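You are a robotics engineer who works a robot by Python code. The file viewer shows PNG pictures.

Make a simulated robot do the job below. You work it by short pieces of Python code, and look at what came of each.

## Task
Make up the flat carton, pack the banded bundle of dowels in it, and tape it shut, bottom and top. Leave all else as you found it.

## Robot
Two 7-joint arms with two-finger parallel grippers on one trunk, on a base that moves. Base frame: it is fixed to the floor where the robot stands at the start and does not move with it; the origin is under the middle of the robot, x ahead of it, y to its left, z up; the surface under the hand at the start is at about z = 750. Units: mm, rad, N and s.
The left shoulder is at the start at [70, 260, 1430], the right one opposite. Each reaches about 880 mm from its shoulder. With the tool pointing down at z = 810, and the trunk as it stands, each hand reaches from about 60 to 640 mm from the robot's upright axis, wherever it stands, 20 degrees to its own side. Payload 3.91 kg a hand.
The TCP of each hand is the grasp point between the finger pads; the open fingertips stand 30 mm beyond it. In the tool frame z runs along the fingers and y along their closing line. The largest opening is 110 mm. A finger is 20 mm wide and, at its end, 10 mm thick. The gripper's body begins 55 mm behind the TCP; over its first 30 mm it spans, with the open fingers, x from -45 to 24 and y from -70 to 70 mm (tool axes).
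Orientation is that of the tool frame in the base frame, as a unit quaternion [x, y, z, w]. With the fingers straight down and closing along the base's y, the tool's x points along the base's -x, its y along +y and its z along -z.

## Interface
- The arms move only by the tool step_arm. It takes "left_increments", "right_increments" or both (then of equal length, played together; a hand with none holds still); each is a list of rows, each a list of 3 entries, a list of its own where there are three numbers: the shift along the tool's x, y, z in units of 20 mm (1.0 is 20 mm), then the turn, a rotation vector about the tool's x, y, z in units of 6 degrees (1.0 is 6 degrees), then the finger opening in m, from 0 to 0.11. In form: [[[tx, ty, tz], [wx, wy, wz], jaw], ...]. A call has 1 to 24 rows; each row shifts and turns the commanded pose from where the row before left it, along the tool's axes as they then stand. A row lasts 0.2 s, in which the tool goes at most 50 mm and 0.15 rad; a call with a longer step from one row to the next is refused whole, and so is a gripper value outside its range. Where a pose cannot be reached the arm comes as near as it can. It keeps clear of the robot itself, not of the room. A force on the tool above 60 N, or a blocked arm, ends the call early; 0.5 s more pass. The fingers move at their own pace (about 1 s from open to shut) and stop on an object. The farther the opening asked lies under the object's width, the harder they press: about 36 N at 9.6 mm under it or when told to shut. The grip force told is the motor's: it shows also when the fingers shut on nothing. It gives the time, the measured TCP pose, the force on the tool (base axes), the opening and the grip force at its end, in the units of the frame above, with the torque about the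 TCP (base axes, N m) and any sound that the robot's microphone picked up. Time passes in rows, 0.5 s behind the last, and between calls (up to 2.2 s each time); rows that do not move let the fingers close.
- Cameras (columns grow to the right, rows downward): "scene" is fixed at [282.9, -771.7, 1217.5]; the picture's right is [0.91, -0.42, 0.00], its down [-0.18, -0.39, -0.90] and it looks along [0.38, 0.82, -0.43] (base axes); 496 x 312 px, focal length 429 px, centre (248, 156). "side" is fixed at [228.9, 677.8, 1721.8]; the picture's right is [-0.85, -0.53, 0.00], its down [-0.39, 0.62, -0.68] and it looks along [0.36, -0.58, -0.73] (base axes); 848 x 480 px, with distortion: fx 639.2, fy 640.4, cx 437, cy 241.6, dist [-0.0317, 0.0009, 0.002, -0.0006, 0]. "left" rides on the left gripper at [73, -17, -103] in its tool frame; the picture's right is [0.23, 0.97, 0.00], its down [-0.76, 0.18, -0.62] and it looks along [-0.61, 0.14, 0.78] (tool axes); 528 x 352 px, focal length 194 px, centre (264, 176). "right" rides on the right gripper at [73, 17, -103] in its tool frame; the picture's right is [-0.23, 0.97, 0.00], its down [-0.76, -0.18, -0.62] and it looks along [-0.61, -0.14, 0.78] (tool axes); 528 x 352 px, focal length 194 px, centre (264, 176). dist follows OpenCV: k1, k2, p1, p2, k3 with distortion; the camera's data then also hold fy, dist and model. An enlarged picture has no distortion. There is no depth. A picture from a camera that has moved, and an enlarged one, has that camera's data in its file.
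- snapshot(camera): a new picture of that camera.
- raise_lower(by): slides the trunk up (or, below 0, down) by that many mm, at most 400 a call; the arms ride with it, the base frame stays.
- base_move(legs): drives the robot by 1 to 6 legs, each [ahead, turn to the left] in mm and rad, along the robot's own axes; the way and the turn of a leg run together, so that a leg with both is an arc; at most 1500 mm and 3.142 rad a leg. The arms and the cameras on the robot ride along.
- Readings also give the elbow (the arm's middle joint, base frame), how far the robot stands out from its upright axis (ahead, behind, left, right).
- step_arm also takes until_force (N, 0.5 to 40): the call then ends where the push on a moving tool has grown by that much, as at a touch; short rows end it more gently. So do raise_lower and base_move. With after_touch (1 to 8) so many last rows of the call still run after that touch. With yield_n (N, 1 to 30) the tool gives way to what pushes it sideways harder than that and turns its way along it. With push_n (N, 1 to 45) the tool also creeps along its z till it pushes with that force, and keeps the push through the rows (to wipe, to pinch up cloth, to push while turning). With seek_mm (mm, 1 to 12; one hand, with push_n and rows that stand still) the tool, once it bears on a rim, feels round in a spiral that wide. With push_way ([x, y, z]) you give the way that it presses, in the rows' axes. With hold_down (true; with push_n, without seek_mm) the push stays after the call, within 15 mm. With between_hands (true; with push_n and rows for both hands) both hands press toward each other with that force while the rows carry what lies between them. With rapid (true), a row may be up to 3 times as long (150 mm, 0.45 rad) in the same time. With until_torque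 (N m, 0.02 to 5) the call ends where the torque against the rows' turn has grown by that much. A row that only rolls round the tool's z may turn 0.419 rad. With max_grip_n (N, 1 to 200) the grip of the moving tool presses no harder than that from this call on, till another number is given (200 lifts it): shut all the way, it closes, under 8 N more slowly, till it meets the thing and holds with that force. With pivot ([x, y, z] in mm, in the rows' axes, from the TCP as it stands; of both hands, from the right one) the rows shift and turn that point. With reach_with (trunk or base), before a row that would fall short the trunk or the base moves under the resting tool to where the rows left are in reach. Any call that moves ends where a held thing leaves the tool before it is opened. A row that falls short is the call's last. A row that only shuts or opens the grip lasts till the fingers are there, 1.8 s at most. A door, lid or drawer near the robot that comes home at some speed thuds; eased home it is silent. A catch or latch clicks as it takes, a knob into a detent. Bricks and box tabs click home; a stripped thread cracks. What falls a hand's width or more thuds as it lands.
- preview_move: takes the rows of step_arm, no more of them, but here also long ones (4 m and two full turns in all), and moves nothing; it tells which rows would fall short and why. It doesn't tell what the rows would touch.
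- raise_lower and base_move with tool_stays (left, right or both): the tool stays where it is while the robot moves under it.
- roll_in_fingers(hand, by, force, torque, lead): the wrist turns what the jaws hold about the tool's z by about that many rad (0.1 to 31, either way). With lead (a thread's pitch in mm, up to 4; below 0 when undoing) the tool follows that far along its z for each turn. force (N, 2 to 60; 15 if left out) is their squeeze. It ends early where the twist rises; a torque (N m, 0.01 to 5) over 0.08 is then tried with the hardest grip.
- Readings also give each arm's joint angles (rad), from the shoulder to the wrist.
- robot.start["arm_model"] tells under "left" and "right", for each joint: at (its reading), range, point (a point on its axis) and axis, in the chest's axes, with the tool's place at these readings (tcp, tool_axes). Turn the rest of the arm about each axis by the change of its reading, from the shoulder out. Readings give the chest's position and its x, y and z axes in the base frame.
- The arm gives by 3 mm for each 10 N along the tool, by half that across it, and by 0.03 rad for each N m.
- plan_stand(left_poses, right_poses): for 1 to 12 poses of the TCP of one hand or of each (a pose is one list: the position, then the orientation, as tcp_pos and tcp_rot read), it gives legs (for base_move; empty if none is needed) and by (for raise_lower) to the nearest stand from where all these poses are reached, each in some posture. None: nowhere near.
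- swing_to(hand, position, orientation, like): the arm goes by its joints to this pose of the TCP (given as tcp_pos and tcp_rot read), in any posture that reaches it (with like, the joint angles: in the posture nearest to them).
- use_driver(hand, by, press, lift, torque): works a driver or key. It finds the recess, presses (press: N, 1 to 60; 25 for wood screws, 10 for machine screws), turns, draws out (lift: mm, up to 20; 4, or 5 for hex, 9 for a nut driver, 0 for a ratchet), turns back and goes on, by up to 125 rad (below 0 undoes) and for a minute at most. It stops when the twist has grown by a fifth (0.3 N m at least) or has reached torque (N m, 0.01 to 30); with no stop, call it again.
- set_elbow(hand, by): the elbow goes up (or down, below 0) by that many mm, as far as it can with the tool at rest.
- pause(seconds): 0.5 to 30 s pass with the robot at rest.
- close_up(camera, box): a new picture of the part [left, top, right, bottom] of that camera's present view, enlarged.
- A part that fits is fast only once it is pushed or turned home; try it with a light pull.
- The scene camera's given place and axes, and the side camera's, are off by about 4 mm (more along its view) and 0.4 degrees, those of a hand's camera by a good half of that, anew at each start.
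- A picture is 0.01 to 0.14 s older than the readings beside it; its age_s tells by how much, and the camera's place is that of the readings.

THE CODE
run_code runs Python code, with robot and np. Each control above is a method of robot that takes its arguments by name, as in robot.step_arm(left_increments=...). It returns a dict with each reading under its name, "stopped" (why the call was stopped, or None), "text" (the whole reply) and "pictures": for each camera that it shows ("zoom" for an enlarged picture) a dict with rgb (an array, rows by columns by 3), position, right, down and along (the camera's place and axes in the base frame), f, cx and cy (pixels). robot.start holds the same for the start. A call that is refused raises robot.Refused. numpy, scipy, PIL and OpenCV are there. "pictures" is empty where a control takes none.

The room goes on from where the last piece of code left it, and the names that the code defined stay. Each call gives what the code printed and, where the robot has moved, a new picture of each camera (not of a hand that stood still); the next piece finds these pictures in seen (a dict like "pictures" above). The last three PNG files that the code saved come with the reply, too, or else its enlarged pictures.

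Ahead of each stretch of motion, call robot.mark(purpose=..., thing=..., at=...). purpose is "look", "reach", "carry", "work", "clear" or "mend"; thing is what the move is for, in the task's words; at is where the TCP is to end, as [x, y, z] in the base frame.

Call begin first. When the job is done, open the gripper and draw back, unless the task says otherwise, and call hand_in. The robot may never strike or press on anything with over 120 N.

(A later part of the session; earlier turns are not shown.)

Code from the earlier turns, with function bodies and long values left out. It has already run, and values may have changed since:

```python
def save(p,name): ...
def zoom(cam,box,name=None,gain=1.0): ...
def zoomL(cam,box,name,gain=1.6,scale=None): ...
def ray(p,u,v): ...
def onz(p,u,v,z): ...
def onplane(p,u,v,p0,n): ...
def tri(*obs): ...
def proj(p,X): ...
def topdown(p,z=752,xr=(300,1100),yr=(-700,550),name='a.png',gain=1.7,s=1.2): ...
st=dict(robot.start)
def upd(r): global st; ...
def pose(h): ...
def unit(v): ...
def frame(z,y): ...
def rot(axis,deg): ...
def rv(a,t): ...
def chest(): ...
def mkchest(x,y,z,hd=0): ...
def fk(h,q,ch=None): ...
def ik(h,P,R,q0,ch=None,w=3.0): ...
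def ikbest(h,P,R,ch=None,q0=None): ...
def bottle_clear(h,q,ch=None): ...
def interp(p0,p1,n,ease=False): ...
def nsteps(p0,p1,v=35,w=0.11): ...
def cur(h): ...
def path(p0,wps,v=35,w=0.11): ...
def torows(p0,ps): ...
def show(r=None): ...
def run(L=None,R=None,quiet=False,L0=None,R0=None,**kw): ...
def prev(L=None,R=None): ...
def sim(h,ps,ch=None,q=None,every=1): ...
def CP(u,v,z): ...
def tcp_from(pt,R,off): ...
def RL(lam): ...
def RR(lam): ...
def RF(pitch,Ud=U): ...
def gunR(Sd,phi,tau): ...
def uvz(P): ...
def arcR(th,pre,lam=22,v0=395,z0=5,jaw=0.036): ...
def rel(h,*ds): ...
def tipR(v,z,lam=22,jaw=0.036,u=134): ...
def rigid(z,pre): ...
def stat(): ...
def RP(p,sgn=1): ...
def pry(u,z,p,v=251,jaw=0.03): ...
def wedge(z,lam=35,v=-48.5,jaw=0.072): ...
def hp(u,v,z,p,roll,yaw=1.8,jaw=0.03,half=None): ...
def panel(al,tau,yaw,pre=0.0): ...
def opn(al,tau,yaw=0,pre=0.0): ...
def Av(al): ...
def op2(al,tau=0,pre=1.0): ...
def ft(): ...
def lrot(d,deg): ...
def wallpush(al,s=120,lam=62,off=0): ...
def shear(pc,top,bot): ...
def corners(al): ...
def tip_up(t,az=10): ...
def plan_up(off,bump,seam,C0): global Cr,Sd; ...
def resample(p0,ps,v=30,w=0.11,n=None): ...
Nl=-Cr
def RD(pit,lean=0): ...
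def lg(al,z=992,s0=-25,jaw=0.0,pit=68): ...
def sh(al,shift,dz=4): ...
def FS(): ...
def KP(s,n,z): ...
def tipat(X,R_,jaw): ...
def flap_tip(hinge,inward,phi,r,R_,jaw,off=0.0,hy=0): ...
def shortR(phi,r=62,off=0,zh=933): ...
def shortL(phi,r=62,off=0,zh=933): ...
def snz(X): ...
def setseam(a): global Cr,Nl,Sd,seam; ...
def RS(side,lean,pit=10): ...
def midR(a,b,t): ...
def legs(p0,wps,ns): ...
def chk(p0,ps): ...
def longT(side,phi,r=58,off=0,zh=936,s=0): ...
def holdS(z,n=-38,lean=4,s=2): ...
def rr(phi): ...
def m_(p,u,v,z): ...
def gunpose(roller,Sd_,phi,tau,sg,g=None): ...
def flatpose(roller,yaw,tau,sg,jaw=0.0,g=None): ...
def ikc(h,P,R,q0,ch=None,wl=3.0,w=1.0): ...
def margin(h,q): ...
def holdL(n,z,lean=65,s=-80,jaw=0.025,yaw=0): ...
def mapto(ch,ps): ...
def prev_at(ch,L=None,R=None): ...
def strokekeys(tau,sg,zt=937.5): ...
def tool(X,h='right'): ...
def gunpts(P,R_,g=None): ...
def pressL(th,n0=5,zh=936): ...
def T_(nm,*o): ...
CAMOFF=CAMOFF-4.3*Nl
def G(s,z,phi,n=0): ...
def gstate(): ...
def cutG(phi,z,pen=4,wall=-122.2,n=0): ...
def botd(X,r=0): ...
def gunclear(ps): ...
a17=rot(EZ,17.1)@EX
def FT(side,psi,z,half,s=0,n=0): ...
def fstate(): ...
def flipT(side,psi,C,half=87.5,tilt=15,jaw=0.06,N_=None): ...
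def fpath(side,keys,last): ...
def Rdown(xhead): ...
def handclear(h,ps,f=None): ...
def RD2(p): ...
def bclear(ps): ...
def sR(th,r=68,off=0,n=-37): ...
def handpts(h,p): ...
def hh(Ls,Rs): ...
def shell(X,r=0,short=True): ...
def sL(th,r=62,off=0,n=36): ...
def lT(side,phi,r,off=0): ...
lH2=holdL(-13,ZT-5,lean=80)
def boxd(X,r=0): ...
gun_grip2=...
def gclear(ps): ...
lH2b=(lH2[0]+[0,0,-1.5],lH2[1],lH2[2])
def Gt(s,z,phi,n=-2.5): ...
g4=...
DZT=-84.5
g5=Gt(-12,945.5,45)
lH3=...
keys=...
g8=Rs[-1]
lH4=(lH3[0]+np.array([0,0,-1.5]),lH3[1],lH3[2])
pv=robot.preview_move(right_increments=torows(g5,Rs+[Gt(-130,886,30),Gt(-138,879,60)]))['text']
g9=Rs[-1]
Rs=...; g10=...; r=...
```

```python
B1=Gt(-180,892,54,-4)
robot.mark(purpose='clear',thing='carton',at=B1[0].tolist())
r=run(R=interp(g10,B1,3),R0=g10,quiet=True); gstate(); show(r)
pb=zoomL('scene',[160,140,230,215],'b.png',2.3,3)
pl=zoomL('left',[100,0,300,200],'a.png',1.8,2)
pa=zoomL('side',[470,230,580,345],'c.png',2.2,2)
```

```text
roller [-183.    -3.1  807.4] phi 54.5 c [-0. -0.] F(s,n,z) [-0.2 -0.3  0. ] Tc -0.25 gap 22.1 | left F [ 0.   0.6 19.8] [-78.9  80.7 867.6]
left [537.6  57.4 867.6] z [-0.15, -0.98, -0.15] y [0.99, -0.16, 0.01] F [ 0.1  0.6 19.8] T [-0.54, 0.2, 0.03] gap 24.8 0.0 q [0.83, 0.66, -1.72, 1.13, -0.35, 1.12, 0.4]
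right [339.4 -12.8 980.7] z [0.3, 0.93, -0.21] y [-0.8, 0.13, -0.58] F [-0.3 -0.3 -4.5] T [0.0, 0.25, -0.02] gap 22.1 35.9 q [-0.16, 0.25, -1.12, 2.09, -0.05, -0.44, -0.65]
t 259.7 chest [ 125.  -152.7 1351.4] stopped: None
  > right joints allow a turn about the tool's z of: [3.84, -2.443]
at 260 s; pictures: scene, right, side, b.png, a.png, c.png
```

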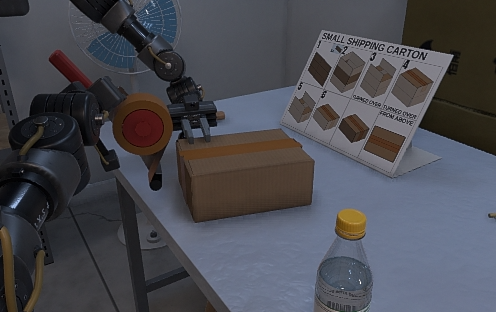

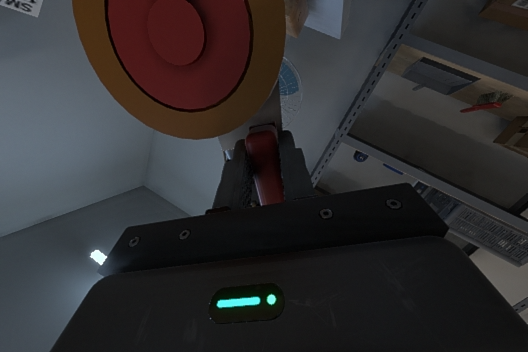

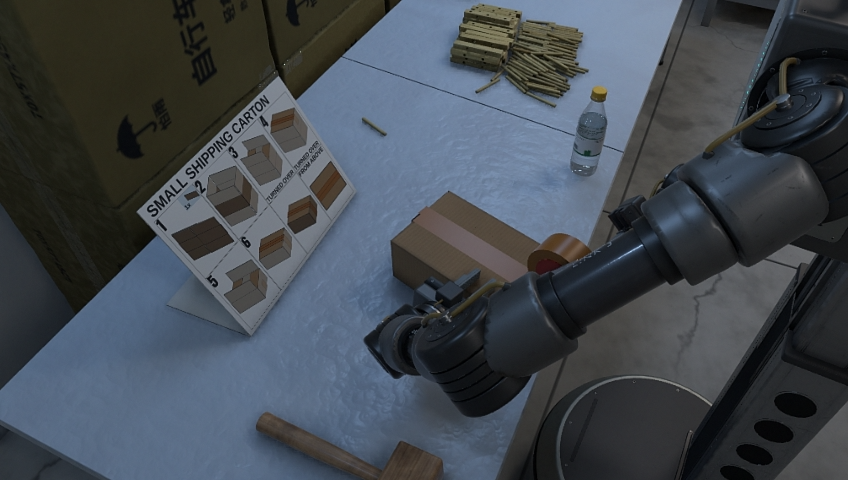

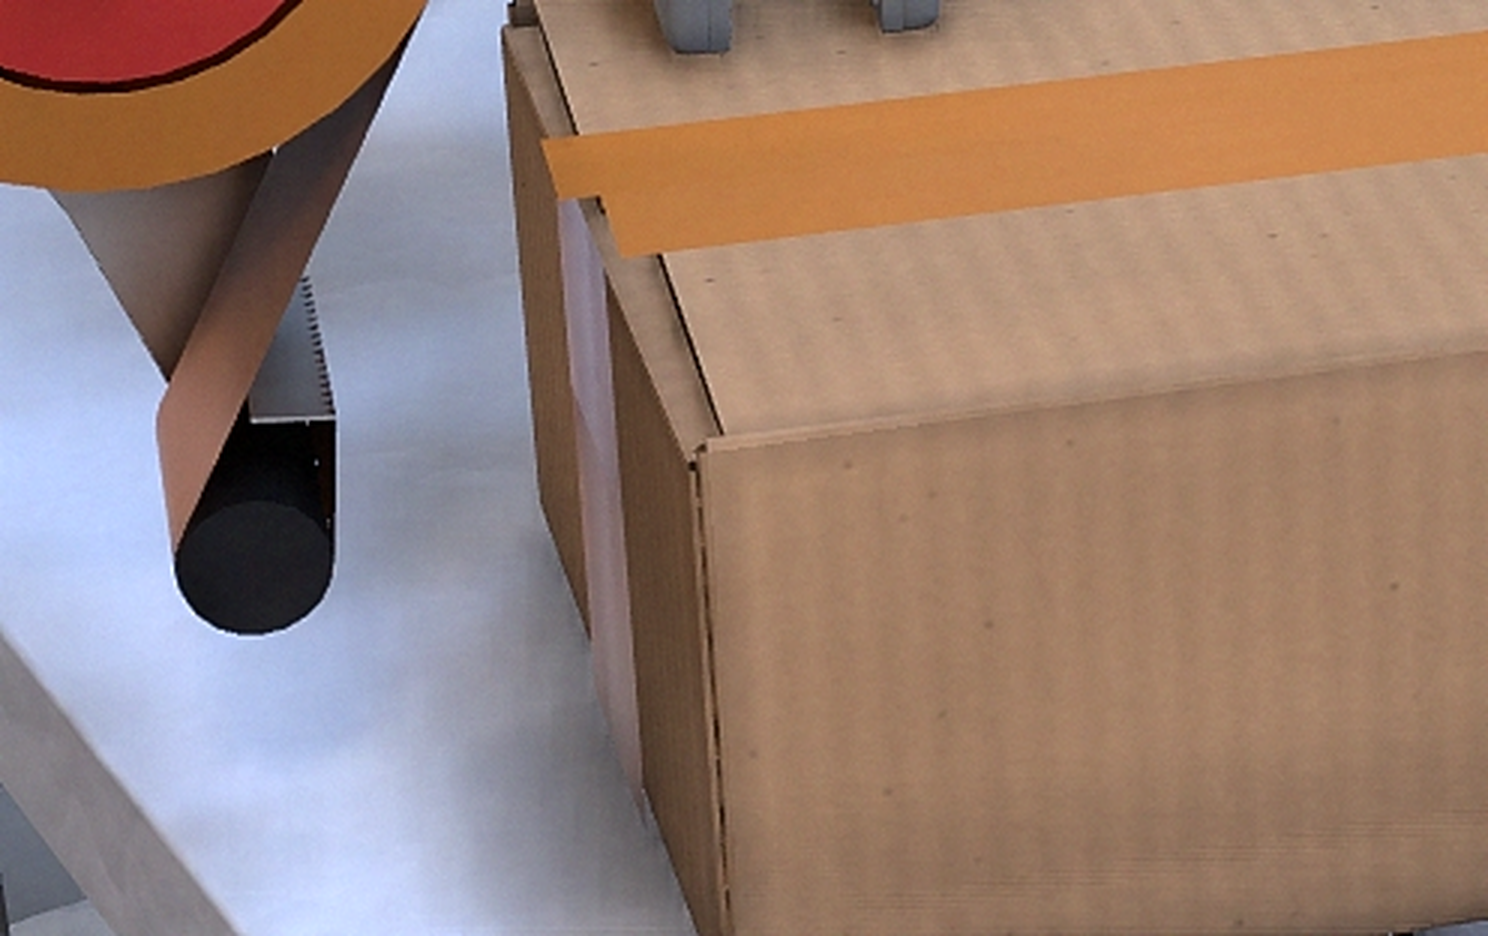

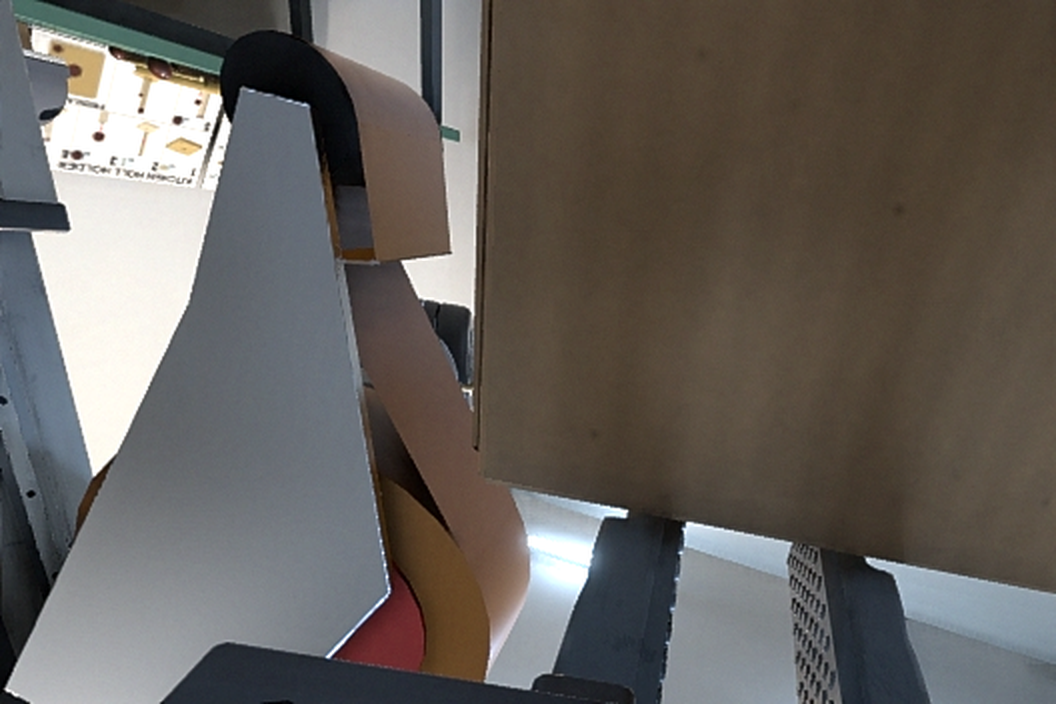

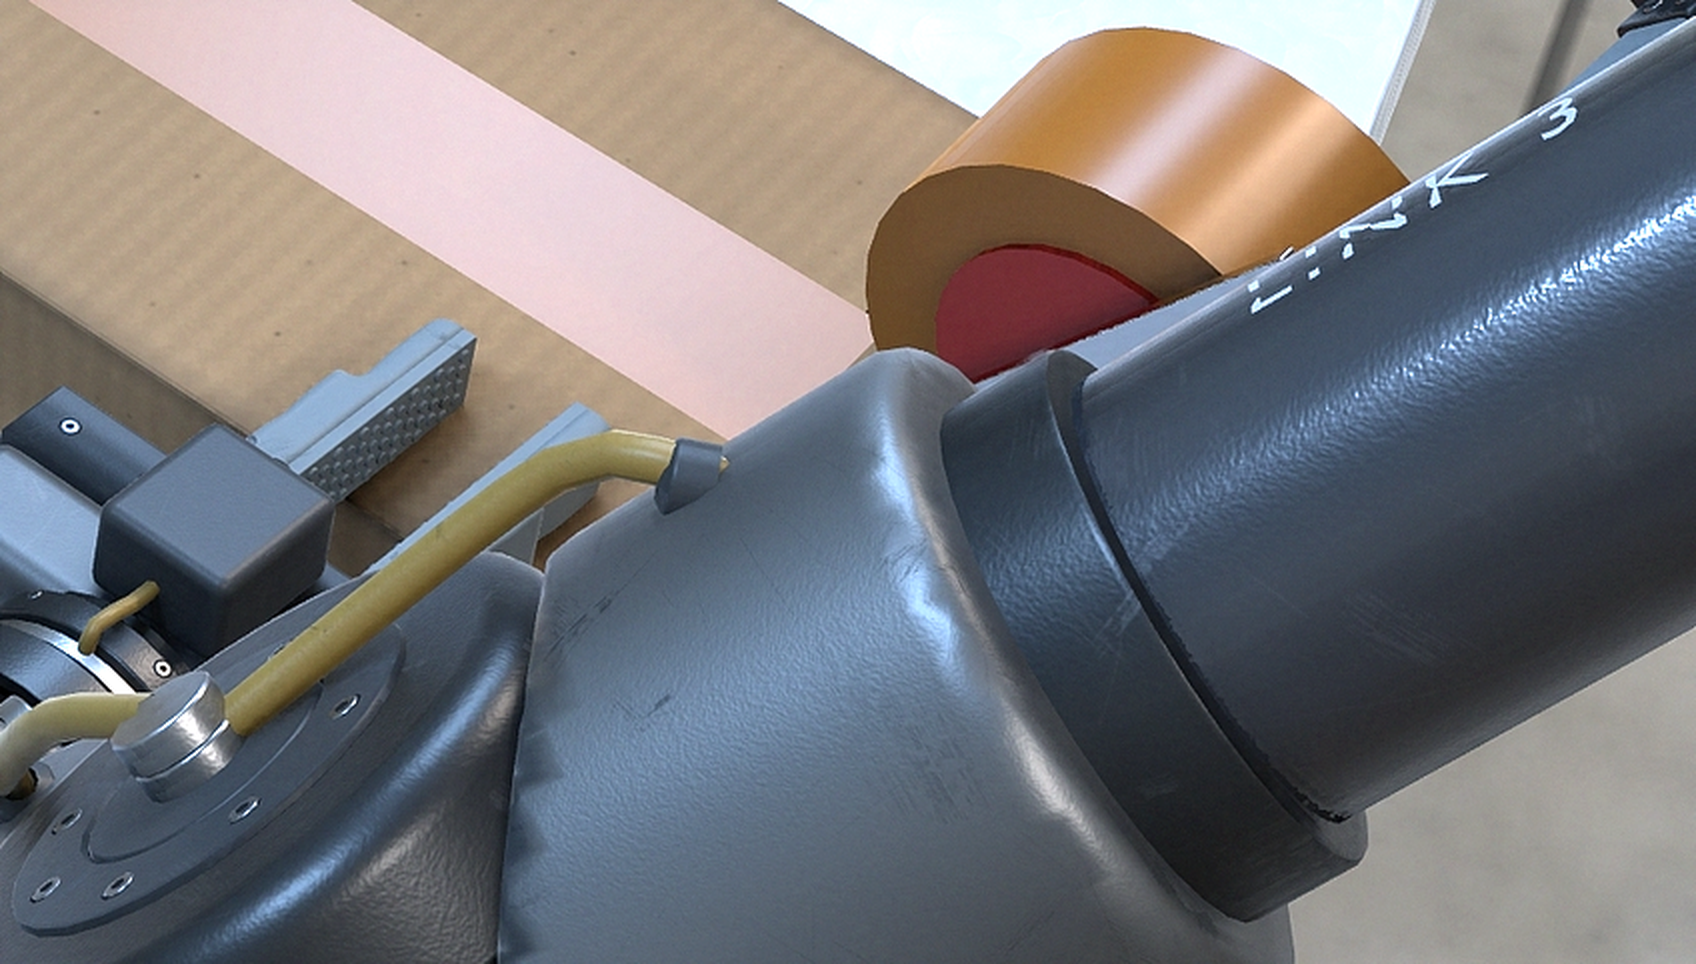

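```python
for uv in [(560,200),(605,280),(578,395),(615,490),(592,660),(645,810)]: print(uv,snz(onplane(pb,*uv,KP(0,24 if uv in[(560,200),(578,395),(592,660)] else -24,0)+CAMOFF,Nl)-CAMOFF))
Ghome=(gun_grip2[0]-0.8*a17,gun_grip2[1],0.)
cr=cur('right'); B2=Gt(-192,950,52,-100)
wp=[B2,(np.array([430,-235,1065.]),midR(B2[1],Ghome[1],0.2),0.),(np.array([625,-310,1040.]),midR(B2[1],Ghome[1],0.58),0.),(np.array([742,-400,975.]),midR(B2[1],Ghome[1],0.88),0.),(Ghome[0]+[8,0,90],Ghome[1],0.),(Ghome[0]+[0,0,30],Ghome[1],0.)]
Rret=resample(cr,legs(cr,wp,[5,6,8,6,4,2]),v=31,w=0.112); print(len(Rret)); chk(cr,Rret); o=gclear(Rret)
q=np.array(st['right_joint angles']); bs=[]; ms=[]
for P,R_,_ in Rret: q,e=ik('right',P,R_,q); bs.append(round(bottle_clear('right',q))); ms.append(round(margin('right',q),2))
print(bs,min(ms))
for i,(P,R_,_) in enumerate(Rret):
    cp=P+R_@np.array([73,17,-103]); cam=dict(position=cp,right=R_@np.array([-.23,.97,0]),down=R_@np.array([-.76,-.18,-.62]),along=R_@np.array([-.61,-.14,.78]),f=194,cx=264,cy=176)
    if i>15: print(i,np.round(snz(cp)),np.round(proj(cam,KP(122,0,830))))
cl=cur('left'); SC=np.array([228.9,677.8,1721.8])
def rayclear(q,X):
    pts=fk('left',q)[2]; d=unit(SC-X)
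    return min(np.linalg.norm(np.cross(a+(b-a)*t-X,d))-58 for a,b in zip(pts[1:6],pts[2:7]) for t in np.linspace(0,1,8))
for P,ln in [((640,190,1000),55),((680,200,1000),50),((450,300,1000),45),((380,330,1020),30),((520,330,980),45)]:
    q=np.array(st['left_joint angles'])
    for p in interp(cl,(np.array(P,float),RS(1,ln),0.08),6): q,e=ik('left',p[0],p[1],q)
    print(P,round(e),np.round(q,2).tolist(),[round(rayclear(q,KP(s,0,z))) for s,z in[(-122,820),(0,855),(120,855)]])
```

```text
(560, 200) [-124.7   24.   844.5]
(605, 280) [-123.7  -24.   852.6]
(578, 395) [-124.2   24.   808.6]
(615, 490) [-124.5  -24.   815.8]
(592, 660) [-125.2   24.   758. ]
(645, 810) [-123.3  -24.   756.6]
28
max step 30 mm 0.108 rad
box [44, 47, 53, 49, 25, 25, 47, 70, 92, 111, 121, 131, 140, 148, 161, 173, 180, 180, 177, 178, 182, 191, 198, 207, 220, 236, 235, 234] 
bottle [318, 306, 295, 281, 251, 220, 190, 163, 140, 121, 110, 108, 115, 130, 149, 171, 162, 134, 108, 87, 73, 70, 59, 46, 42, 48, 44, 41] 
table [60, 75, 91, 104, 110, 117, 124, 132, 139, 145, 147, 150, 153, 157, 161, 165, 168, 165, 161, 158, 155, 151, 136, 117, 98, 79, 49, 19]
[274, 275, 275, 268, 235, 202, 176, 150, 126, 113, 107, 105, 108, 96, 91, 93, 99, 102, 110, 121, 134, 146, 137, 127, 117, 104, 91, 79] 0.03
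16 [ 144. -348. 1108.] [201.  57.]
17 [ 167. -351. 1106.] [186.  75.]
18 [ 189. -354. 1102.] [170.  91.]
19 [ 210. -356. 1098.] [150. 104.]
20 [ 231. -358. 1093.] [127. 117.]
21 [ 250. -360. 1087.] [ 98. 128.]
22 [ 253. -369. 1070.] [ 60. 131.]
23 [ 252. -382. 1049.] [ 11. 131.]
24 [ 251. -394. 1027.] [-55. 129.]
25 [ 250. -406. 1006.] [-150.  123.]
26 [ 246. -406.  976.] [-225.  123.]
27 [ 242. -407.  946.] [-331.  124.]
(640, 190, 1000) 0 [1.41, 0.81, -1.98, 1.2, -0.71, 1.0, 0.41] [-17, -39, -7]
(680, 200, 1000) 0 [1.47, 0.68, -2.1, 1.02, -0.7, 1.07, 0.41] [17, -28, -38]
(450, 300, 1000) 0 [1.39, 1.35, -1.89, 1.71, -0.98, 0.67, 0.16] [35, 67, 85]
(380, 330, 1020) 0 [1.36, 1.58, -1.73, 2.01, -1.14, 0.36, 0.19] [31, 49, 67]
(520, 330, 980) 0 [1.5, 1.12, -2.13, 1.36, -0.89, 0.88, 0.08] [-26, 20, 55]
at 260 s; pictures: none, as the robot has not moved
```

```python
B2=Gt(-190,935,50,-105)
wp=[B2,(np.array([435,-235,1035.]),midR(B2[1],Ghome[1],0.2),0.),(np.array([625,-305,1025.]),midR(B2[1],Ghome[1],0.58),0.),(np.array([745,-395,965.]),midR(B2[1],Ghome[1],0.88),0.),(Ghome[0]+[8,0,90],Ghome[1],0.),(Ghome[0]+[0,0,30],Ghome[1],0.)]
Rret=resample(cr,legs(cr,wp,[5,6,8,6,4,2]),v=31,w=0.112); print(len(Rret)); o=gclear(Rret)
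q=np.array(st['right_joint angles']); bs=[]; ms=[]
for P,R_,_ in Rret: q,e=ik('right',P,R_,q); bs.append(round(bottle_clear('right',q))); ms.append(round(margin('right',q),2))
print(min(bs),ms)
Lrest=(np.array([455,290,1000.]),RS(1,48),0.08)
Lps=legs(cl,[(cl[0]+[0,0,16],cl[1],cl[2]),(cl[0]+np.array([-6,30,45.]),midR(cl[1],Lrest[1],0.12),0.08),Lrest],[2,2,9])
pv=robot.preview_move(right_increments=torows(cr,Rret[:21]),left_increments=torows(cl,Lps+[Lps[-1]]*8))['text']; print(pv)
if 'every row' in pv and o[:,0].min()>14 and o[:,1].min()>30 and min(bs)>45:
    robot.mark(purpose='carry',thing='tape gun',at=Ghome[0].tolist())
    r=run(L=Lps,R=Rret[:21])
    pr=zoomL('right',[20,30,260,210],'a.png',2.4,2)
    pa=zoomL('side',[385,185,560,345],'b.png',2.0,2)
    pc=zoomL('side',[490,255,555,325],'c.png',2.8,1)
```

```text
27
box [44, 46, 51, 40, 15, 24, 46, 67, 88, 104, 114, 123, 132, 143, 155, 164, 167, 165, 165, 170, 180, 191, 202, 217, 236, 235, 234] 
bottle [316, 302, 289, 269, 237, 206, 174, 144, 117, 97, 89, 92, 105, 125, 149, 169, 142, 115, 93, 77, 73, 64, 48, 43, 48, 45, 41] 
table [56, 68, 81, 89, 94, 99, 104, 110, 115, 120, 125, 130, 135, 142, 148, 155, 154, 151, 149, 146, 143, 132, 115, 98, 80, 50, 19]
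79 [0.34, 0.26, 0.18, 0.12, 0.08, 0.06, 0.05, 0.05, 0.06, 0.1, 0.15, 0.22, 0.29, 0.37, 0.41, 0.34, 0.29, 0.25, 0.23, 0.23, 0.24, 0.28, 0.34, 0.4, 0.47, 0.54, 0.62]
every row is in reach
left [ 452.6  285.9 1002.4] z [-0.12, -0.72, -0.69] y [0.99, -0.15, -0.01] F [-0.6  0.3  0.5] T [0.0, -0.02, 0.03] gap 79.9 0.1 q [1.44, 1.33, -1.96, 1.74, -0.92, 0.69, 0.22]
right [ 735.8 -385.4  975. ] z [0.16, 0.25, -0.96] y [0.14, -0.96, -0.23] F [ 0.2  0.  -3.1] T [-0.1, 0.25, 0.03] gap 22.1 35.6 q [1.19, 0.69, -1.31, 1.44, -1.24, -0.22, -1.0]
t 265.1 chest [ 127.  -152.  1352.3] stopped: None
  > left joints allow a turn about the tool's z of: [3.316, -2.793]
  > right joints allow a turn about the tool's z of: [4.014, -2.094]
at 265 s; pictures: scene, right, left, side, a.png, b.png, c.png
```

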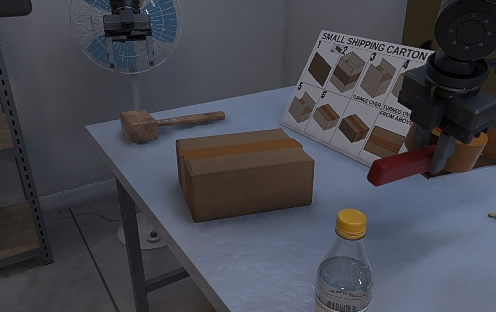

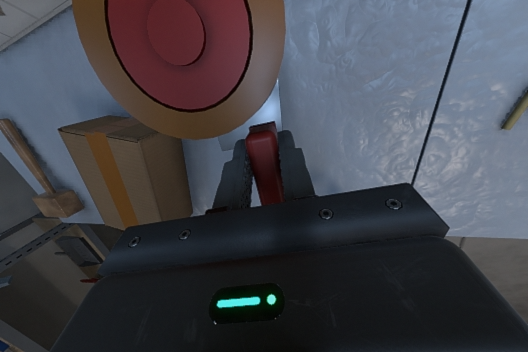

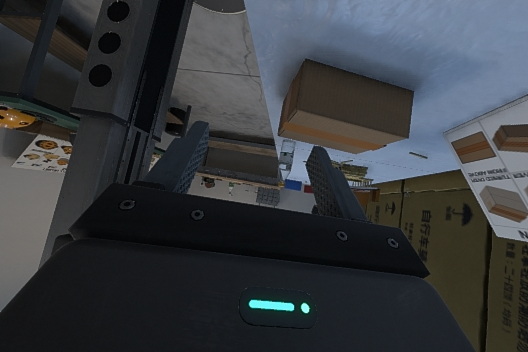

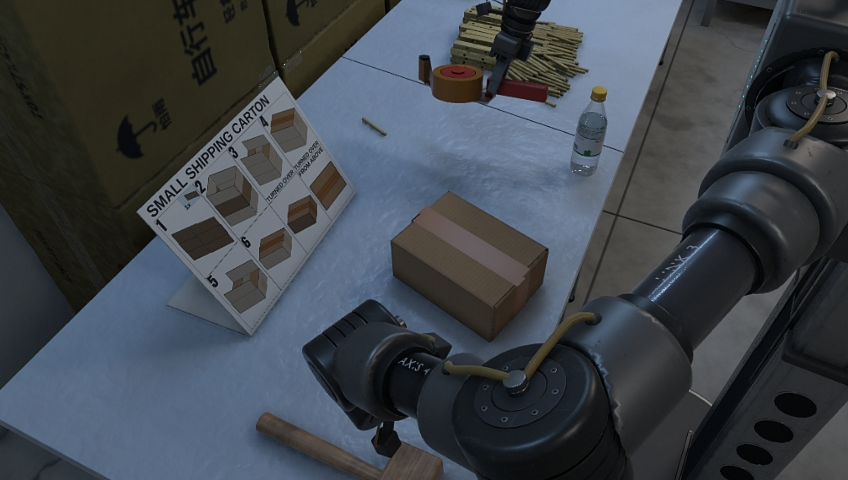

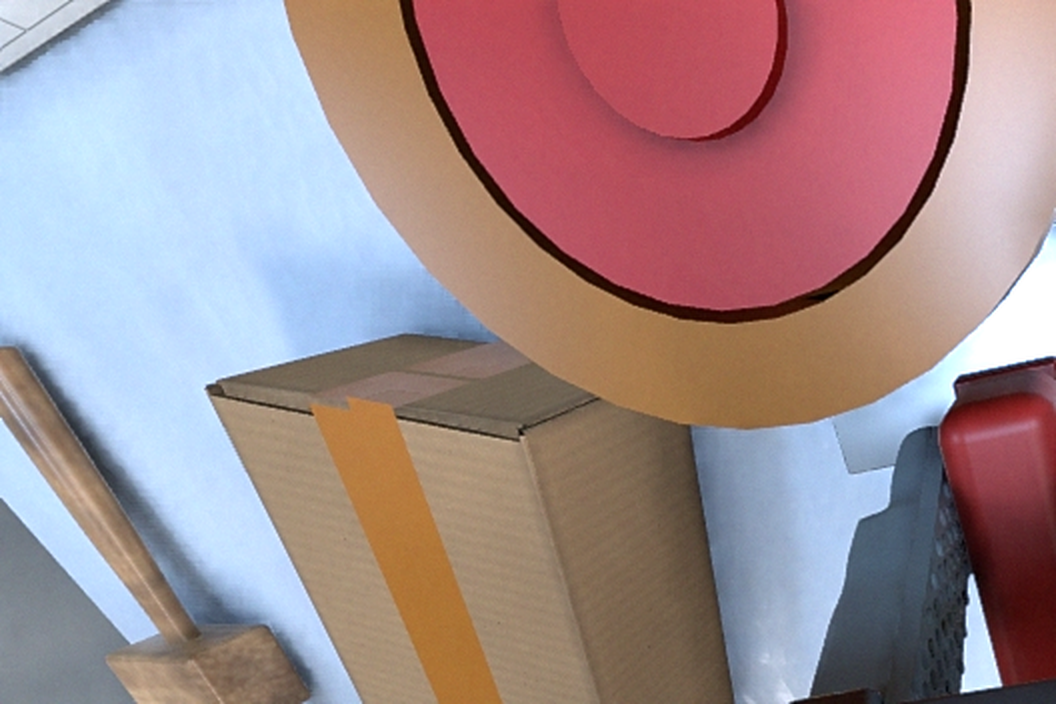

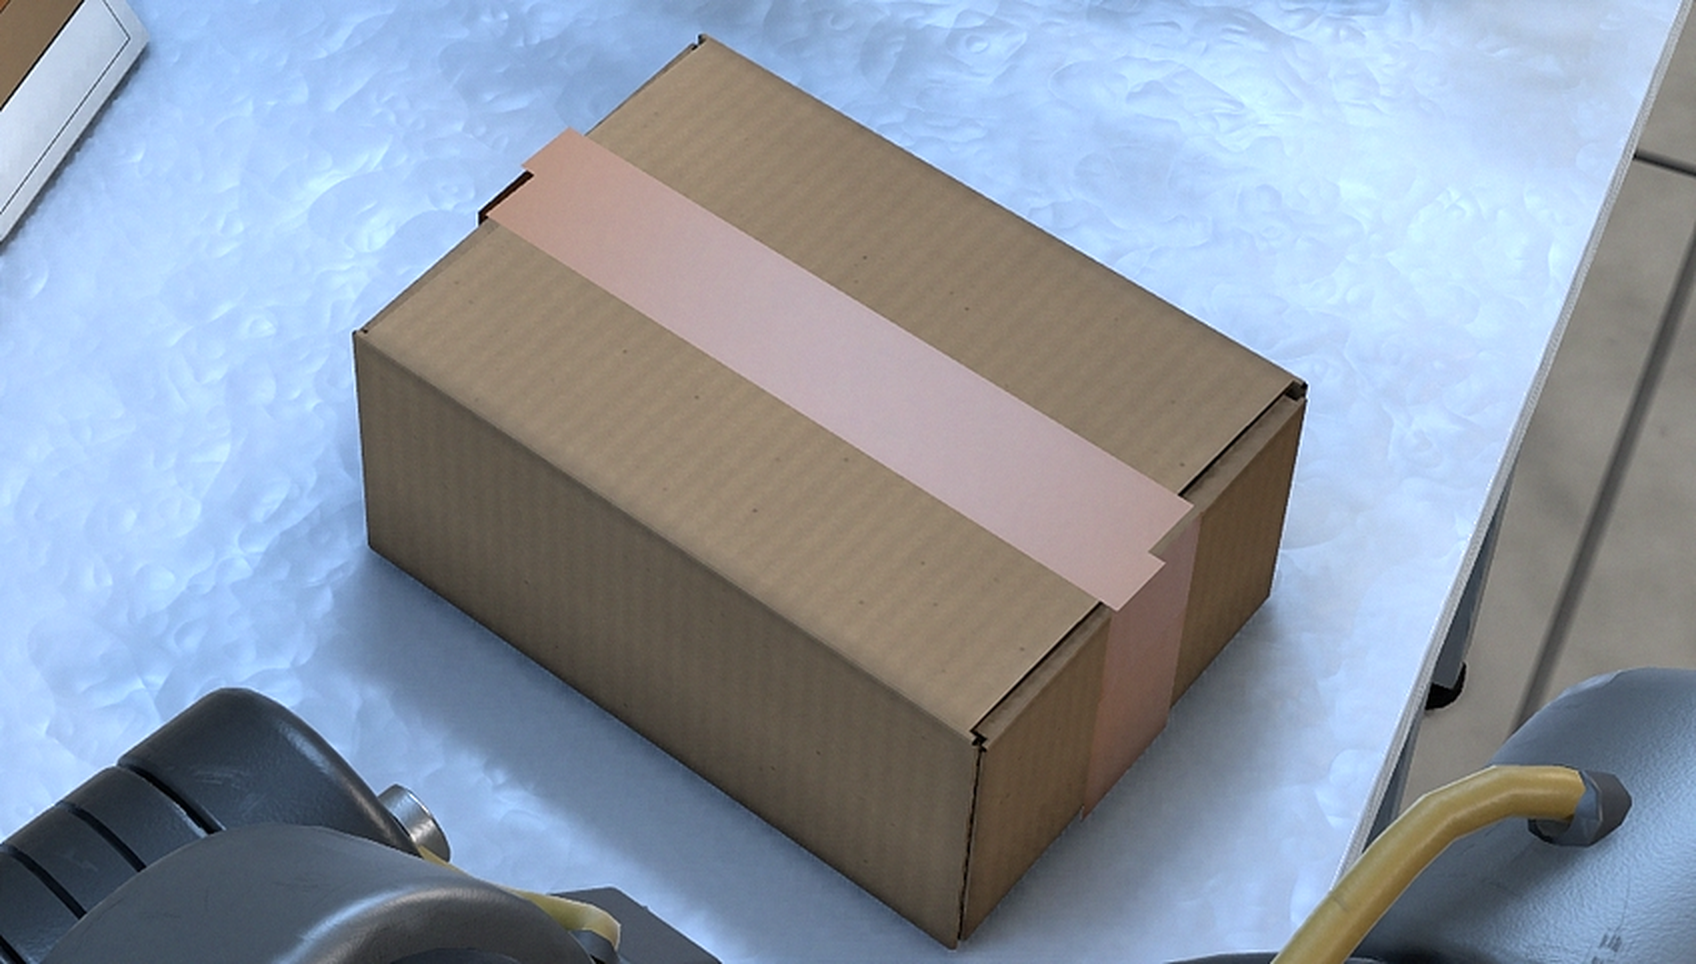

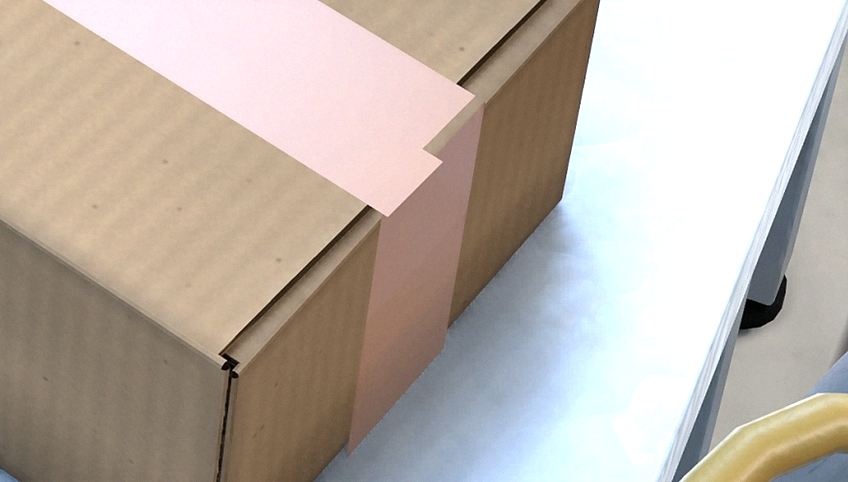

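```python
robot.mark(purpose="carry", thing="tape gun", at=[float(v) for v in Ghome[0]])
print(cur('right'))
r=run(R=Rret[21:]+[(Ghome[0]+[0,0,15],Ghome[1],0.),(Ghome[0]+[0,0,6],Ghome[1],0.)],R0=Rret[20])
print(r['stopped'])
if not r['stopped']:
    r=run(R=rel('right',[0,0,-3],[0,0,-6],[0,0,-9]),until_force=3.5)
    print(r['text'])
```

```text
(array([ 735.8, -385.4,  975. ]), array([[ 1. ,  0.1,  0.2],
       [ 0.1, -1. ,  0.2],
       [ 0.2, -0.2, -1. ]]), 0.0)
left [ 452.7  285.8 1002.5] z [-0.12, -0.72, -0.69] y [0.99, -0.15, -0.01] F [ 0.3 -0.5  0.8] T [0.01, 0.02, 0.0] gap 79.9 0.1 q [1.44, 1.33, -1.96, 1.74, -0.92, 0.69, 0.22]
right [ 736.4 -471.7  804.8] z [0.26, 0.07, -0.96] y [0.3, -0.95, 0.01] F [ 0.2 -0.4 -4.3] T [-0.16, 0.23, 0.03] gap 22.1 36.3 q [0.97, 0.66, -1.48, 1.11, -0.81, -0.32, -1.53]
t 267.3 chest [ 127.2 -152.2 1352.3] stopped: None
  > right joints allow a turn about the tool's z of: [6.283, -2.094]
None
left [ 452.6  285.7 1002.5] z [-0.12, -0.72, -0.69] y [0.99, -0.15, -0.01] F [-1.1  0.2 -0.3] T [-0.01, 0.04, -0.01] gap 79.9 0.0 q [1.44, 1.33, -1.96, 1.74, -0.92, 0.69, 0.22]
right [ 737.  -470.3  797.7] z [0.26, 0.07, -0.96] y [0.3, -0.95, 0.01] F [ 0.1 -0.2 -2.1] T [-0.09, 0.24, -0.01] gap 22.1 35.6 q [0.96, 0.65, -1.49, 1.09, -0.79, -0.3, -1.55]
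t 268.1 chest [ 127.1 -152.2 1352.3] stopped: None
  > right joints allow a turn about the tool's z of: [6.283, -2.094]
time: 268.1
left_tcp_pos: [452.6, 285.7, 1002.5]
left_tcp_rot: [0.695, 0.6, -0.305, 0.253]
left_force: [-1.1, 0.2, -0.3]
left_wrist_torque: [-0.01, 0.04, -0.01]
left_finger_gap: 79.9
left_finger_force: 0.0
left_joint angles: [1.436, 1.332, -1.962, 1.738, -0.918, 0.689, 0.215]
left_elbow: [270.9, 480.4, 1326.5]
right_tcp_pos: [737.0, -470.3, 797.7]
right_tcp_rot: [0.98, 0.151, 0.133, -0.015]
right_force: [0.1, -0.2, -2.1]
right_wrist_torque: [-0.09, 0.24, -0.01]
right_finger_gap: 22.1
right_finger_force: 35.6
right_joint angles: [0.956, 0.649, -1.487, 1.086, -0.792, -0.305, -1.546]
right_elbow: [490.4, -593.0, 1168.6]
right joints allow a turn about the tool's z of: [6.283, -2.094]
trunk travel left (down, up): [-861.0, 79.0]
robot x, y, heading: [127.1, -154.4, 0.067]
stands out: [655.0, 284.0, 690.0, 533.0]
chest position: [127.1, -152.2, 1352.3]
chest axes: [[0.9977, 0.0673, -0.0006], [-0.0673, 0.9977, 0.0001], [0.0006, -0.0001, 1.0]]
at 268 s; pictures: scene, right, side
```

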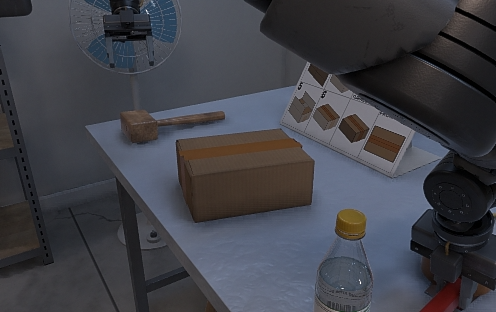

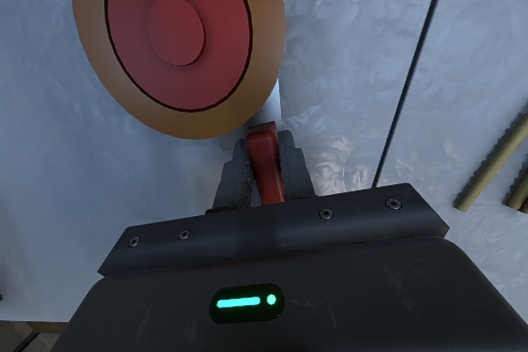

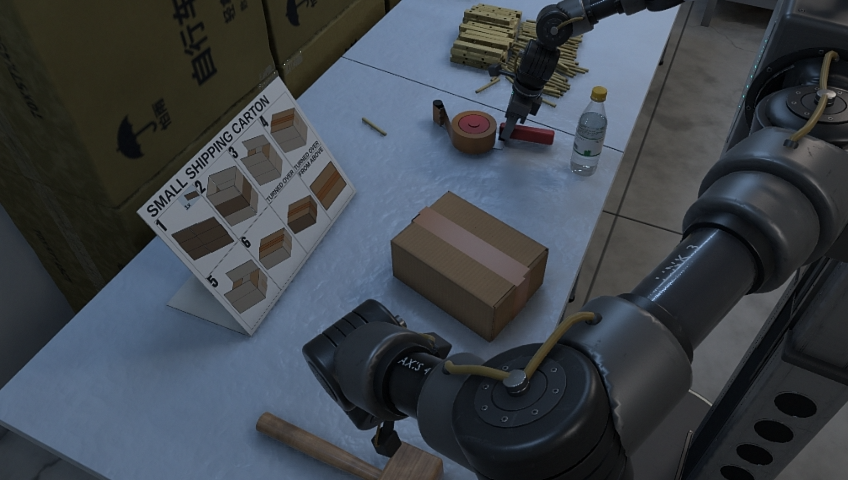

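```python
cr=cur('right'); print(cr)
o0=(cr[0]+[0,0,-1.],cr[1],0.055)
w1=(o0[0]-60*cr[1][:,2],cr[1],0.055)
w2=(np.array([705.,-385,955]),cr[1],0.07)
Rcl=[o0,o0,o0]+legs(o0,[w1,w2],[4,6])
print([np.round(p[0]) for p in Rcl])
print(sim('right',Rcl))
zoomL('side',[425,65,565,165],'gun.png',1.6,5)
```

```text
(array([ 737. , -470.3,  797.7]), array([[ 0.9,  0.3,  0.3],
       [ 0.3, -1. ,  0.1],
       [ 0.3,  0. , -1. ]]), 0.0)
[array([ 737., -470.,  797.]), array([ 737., -470.,  797.]), array([ 737., -470.,  797.]), array([ 733., -471.,  811.]), array([ 729., -472.,  826.]), array([ 725., -473.,  840.]), array([ 722., -474.,  855.]), array([ 719., -460.,  871.]), array([ 716., -445.,  888.]), array([ 713., -430.,  905.]), array([ 711., -415.,  922.]), array([ 708., -400.,  938.]), array([ 705., -385.,  955.])]
r 0 [ 737.  -470.3  796.7] err 0.0 [0.95, 0.64, -1.49, 1.07, -0.78, -0.3, -1.55] elb [ 490.6 -591.3 1168.5] bottle 73
r 1 [ 737.  -470.3  796.7] err 0.0 [0.95, 0.64, -1.49, 1.07, -0.78, -0.3, -1.55] elb [ 490.6 -591.3 1168.5] bottle 73
r 2 [ 737.  -470.3  796.7] err 0.0 [0.95, 0.64, -1.49, 1.07, -0.78, -0.3, -1.55] elb [ 490.6 -591.3 1168.5] bottle 73
r 3 [ 733.2 -471.3  811.2] err 0.0 [0.97, 0.68, -1.48, 1.15, -0.82, -0.33, -1.52] elb [ 488.2 -602.1 1176.2] bottle 73
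r 4 [ 729.3 -472.4  825.6] err 0.0 [0.98, 0.71, -1.47, 1.21, -0.85, -0.35, -1.49] elb [ 485.8 -611.9 1183.8] bottle 75
r 5 [ 725.5 -473.4  840.1] err 0.0 [1.0, 0.74, -1.46, 1.27, -0.88, -0.37, -1.45] elb [ 483.6 -620.8 1191.3] bottle 75
r 6 [ 721.6 -474.5  854.6] err 0.0 [1.01, 0.76, -1.45, 1.33, -0.92, -0.38, -1.42] elb [ 481.4 -628.9 1198.9] bottle 75
r 7 [ 718.9 -459.6  871.3] err 0.0 [1.03, 0.76, -1.44, 1.4, -0.97, -0.41, -1.35] elb [ 485.1 -628.3 1204.7] bottle 82
r 8 [ 716.1 -444.6  888. ] err 0.0 [1.06, 0.76, -1.43, 1.46, -1.03, -0.44, -1.29] elb [ 489.9 -626.3 1210.5] bottle 87
r 9 [ 713.3 -429.7  904.8] err 0.0 [1.08, 0.75, -1.42, 1.51, -1.09, -0.46, -1.21] elb [ 495.5 -622.8 1216.4] bottle 91
r 10 [ 710.5 -414.8  921.5] err 0.0 [1.11, 0.73, -1.41, 1.56, -1.15, -0.47, -1.14] elb [ 502.  -617.9 1222.4] bottle 97
r 11 [ 707.8 -399.9  938.3] err 0.0 [1.14, 0.71, -1.41, 1.6, -1.21, -0.48, -1.06] elb [ 509.2 -611.8 1228.8] bottle 104
r 12 [ 705. -385.  955.] err 0.0 [1.17, 0.69, -1.4, 1.64, -1.27, -0.48, -0.98] elb [ 516.9 -604.4 1235.6] bottle 113
[ 1.2  0.7 -1.4  1.6 -1.3 -0.5 -1. ]
at 268 s; pictures: none, as the robot has not moved
```

```python
robot.mark(purpose="clear", thing="tape gun", at=[705,-385,955])
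r=run(R=Rcl)
print(r['text'])
```

```text
left [ 452.3  285.8 1002.5] z [-0.12, -0.72, -0.69] y [0.99, -0.15, -0.01] F [-0.7 -1.  -0.3] T [0.01, -0.01, -0.01] gap 79.9 0.1 q [1.44, 1.33, -1.96, 1.74, -0.92, 0.69, 0.22]
right [ 701.7 -384.5  955. ] z [0.26, 0.07, -0.96] y [0.3, -0.95, 0.01] F [0.5 0.3 0.6] T [0.01, -0.01, 0.04] gap 69.7 0.0 q [1.18, 0.7, -1.41, 1.66, -1.27, -0.48, -0.97]
t 271.3 chest [ 126.7 -152.  1352.3] stopped: None
  > right joints allow a turn about the tool's z of: [4.014, -2.094]
time: 271.3
left_tcp_pos: [452.3, 285.8, 1002.5]
left_tcp_rot: [0.695, 0.6, -0.305, 0.253]
left_force: [-0.7, -1.0, -0.3]
left_wrist_torque: [0.01, -0.01, -0.01]
left_finger_gap: 79.9
left_finger_force: 0.1
left_joint angles: [1.436, 1.332, -1.962, 1.738, -0.918, 0.689, 0.215]
left_elbow: [270.9, 480.4, 1326.5]
right_tcp_pos: [701.7, -384.5, 955.0]
right_tcp_rot: [0.979, 0.15, 0.134, -0.017]
right_force: [0.5, 0.3, 0.6]
right_wrist_torque: [0.01, -0.01, 0.04]
right_finger_gap: 69.7
right_finger_force: 0.0
right_joint angles: [1.178, 0.695, -1.412, 1.655, -1.267, -0.476, -0.972]
right_elbow: [516.5, -605.0, 1239.0]
right joints allow a turn about the tool's z of: [4.014, -2.094]
trunk travel left (down, up): [-861.0, 79.0]
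robot x, y, heading: [127.1, -154.4, 0.067]
stands out: [627.0, 284.0, 690.0, 553.0]
chest position: [126.7, -152.0, 1352.3]
chest axes: [[0.9977, 0.0673, -0.0002], [-0.0673, 0.9977, -0.0001], [0.0002, 0.0001, 1.0]]
at 271 s; pictures: scene, right, side
```

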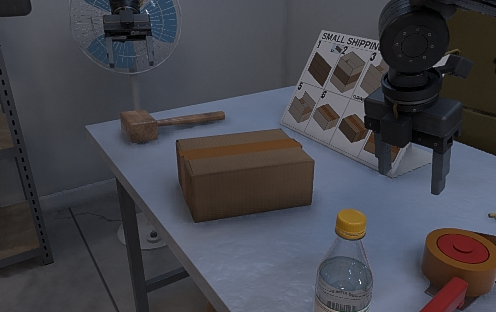

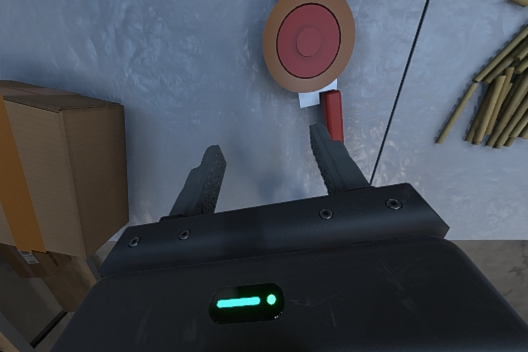

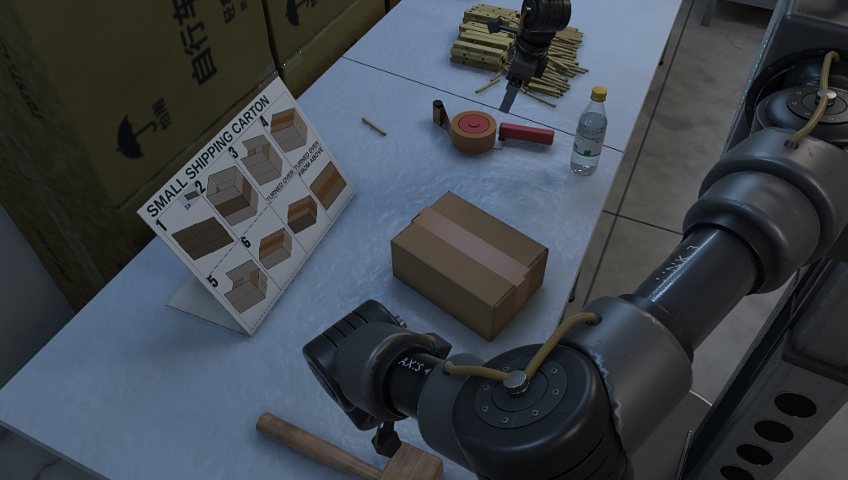

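```python
from PIL import Image
a=robot.start['pictures']['side']['rgb']; b=robot.snapshot(camera='side')['pictures']['side']['rgb']
im=np.vstack([a,b]).astype(float)*1.5
Image.fromarray(np.clip(im,0,255).astype(np.uint8)).save('cmp.png')
z=robot.close_up(camera='side',box=[385,185,560,345])['pictures']['zoom']['rgb']
Image.fromarray(np.clip(z.astype(float)*2.0,0,255).astype(np.uint8)).save('carton_final.png')
z=robot.close_up(camera='scene',box=[165,115,325,230])['pictures']['zoom']['rgb']
Image.fromarray(np.clip(z.astype(float)*2.0,0,255).astype(np.uint8)).save('carton_final2.png')
```

```text
at 271 s; pictures: cmp.png, carton_final.png, carton_final2.png
```

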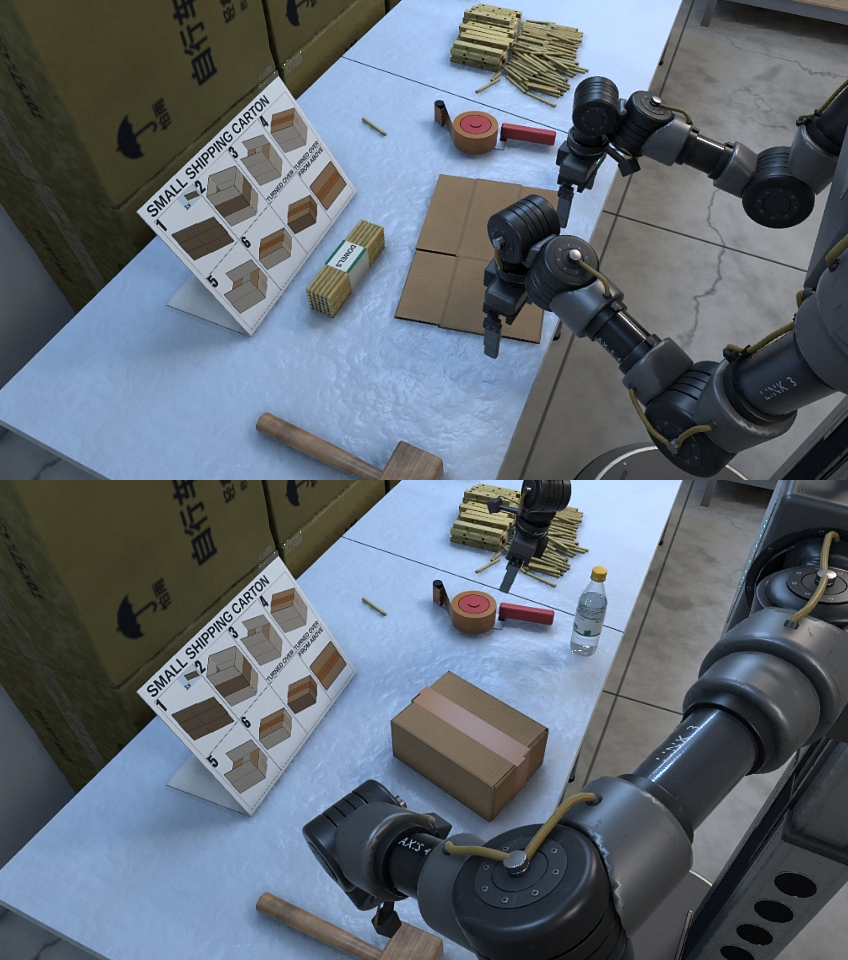

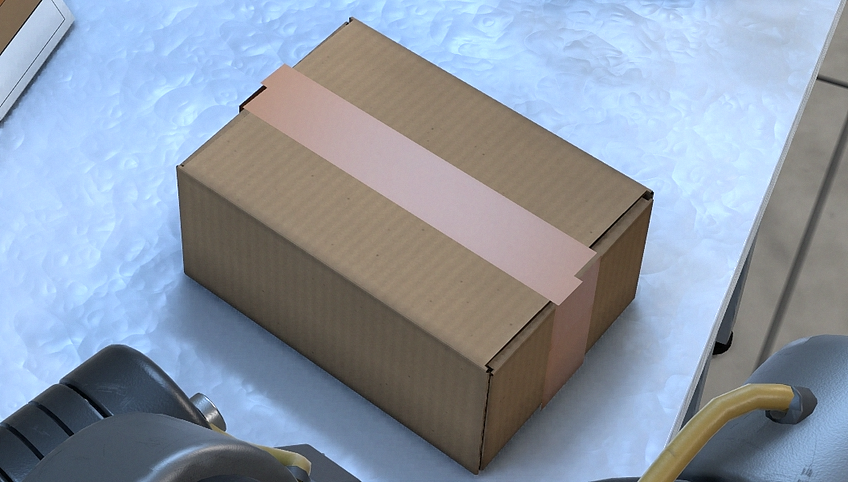

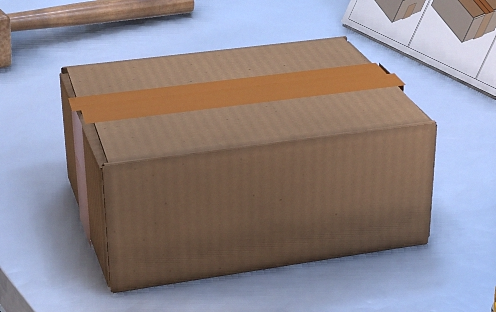

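Request:
hand_in()

```text
Handed in.
```

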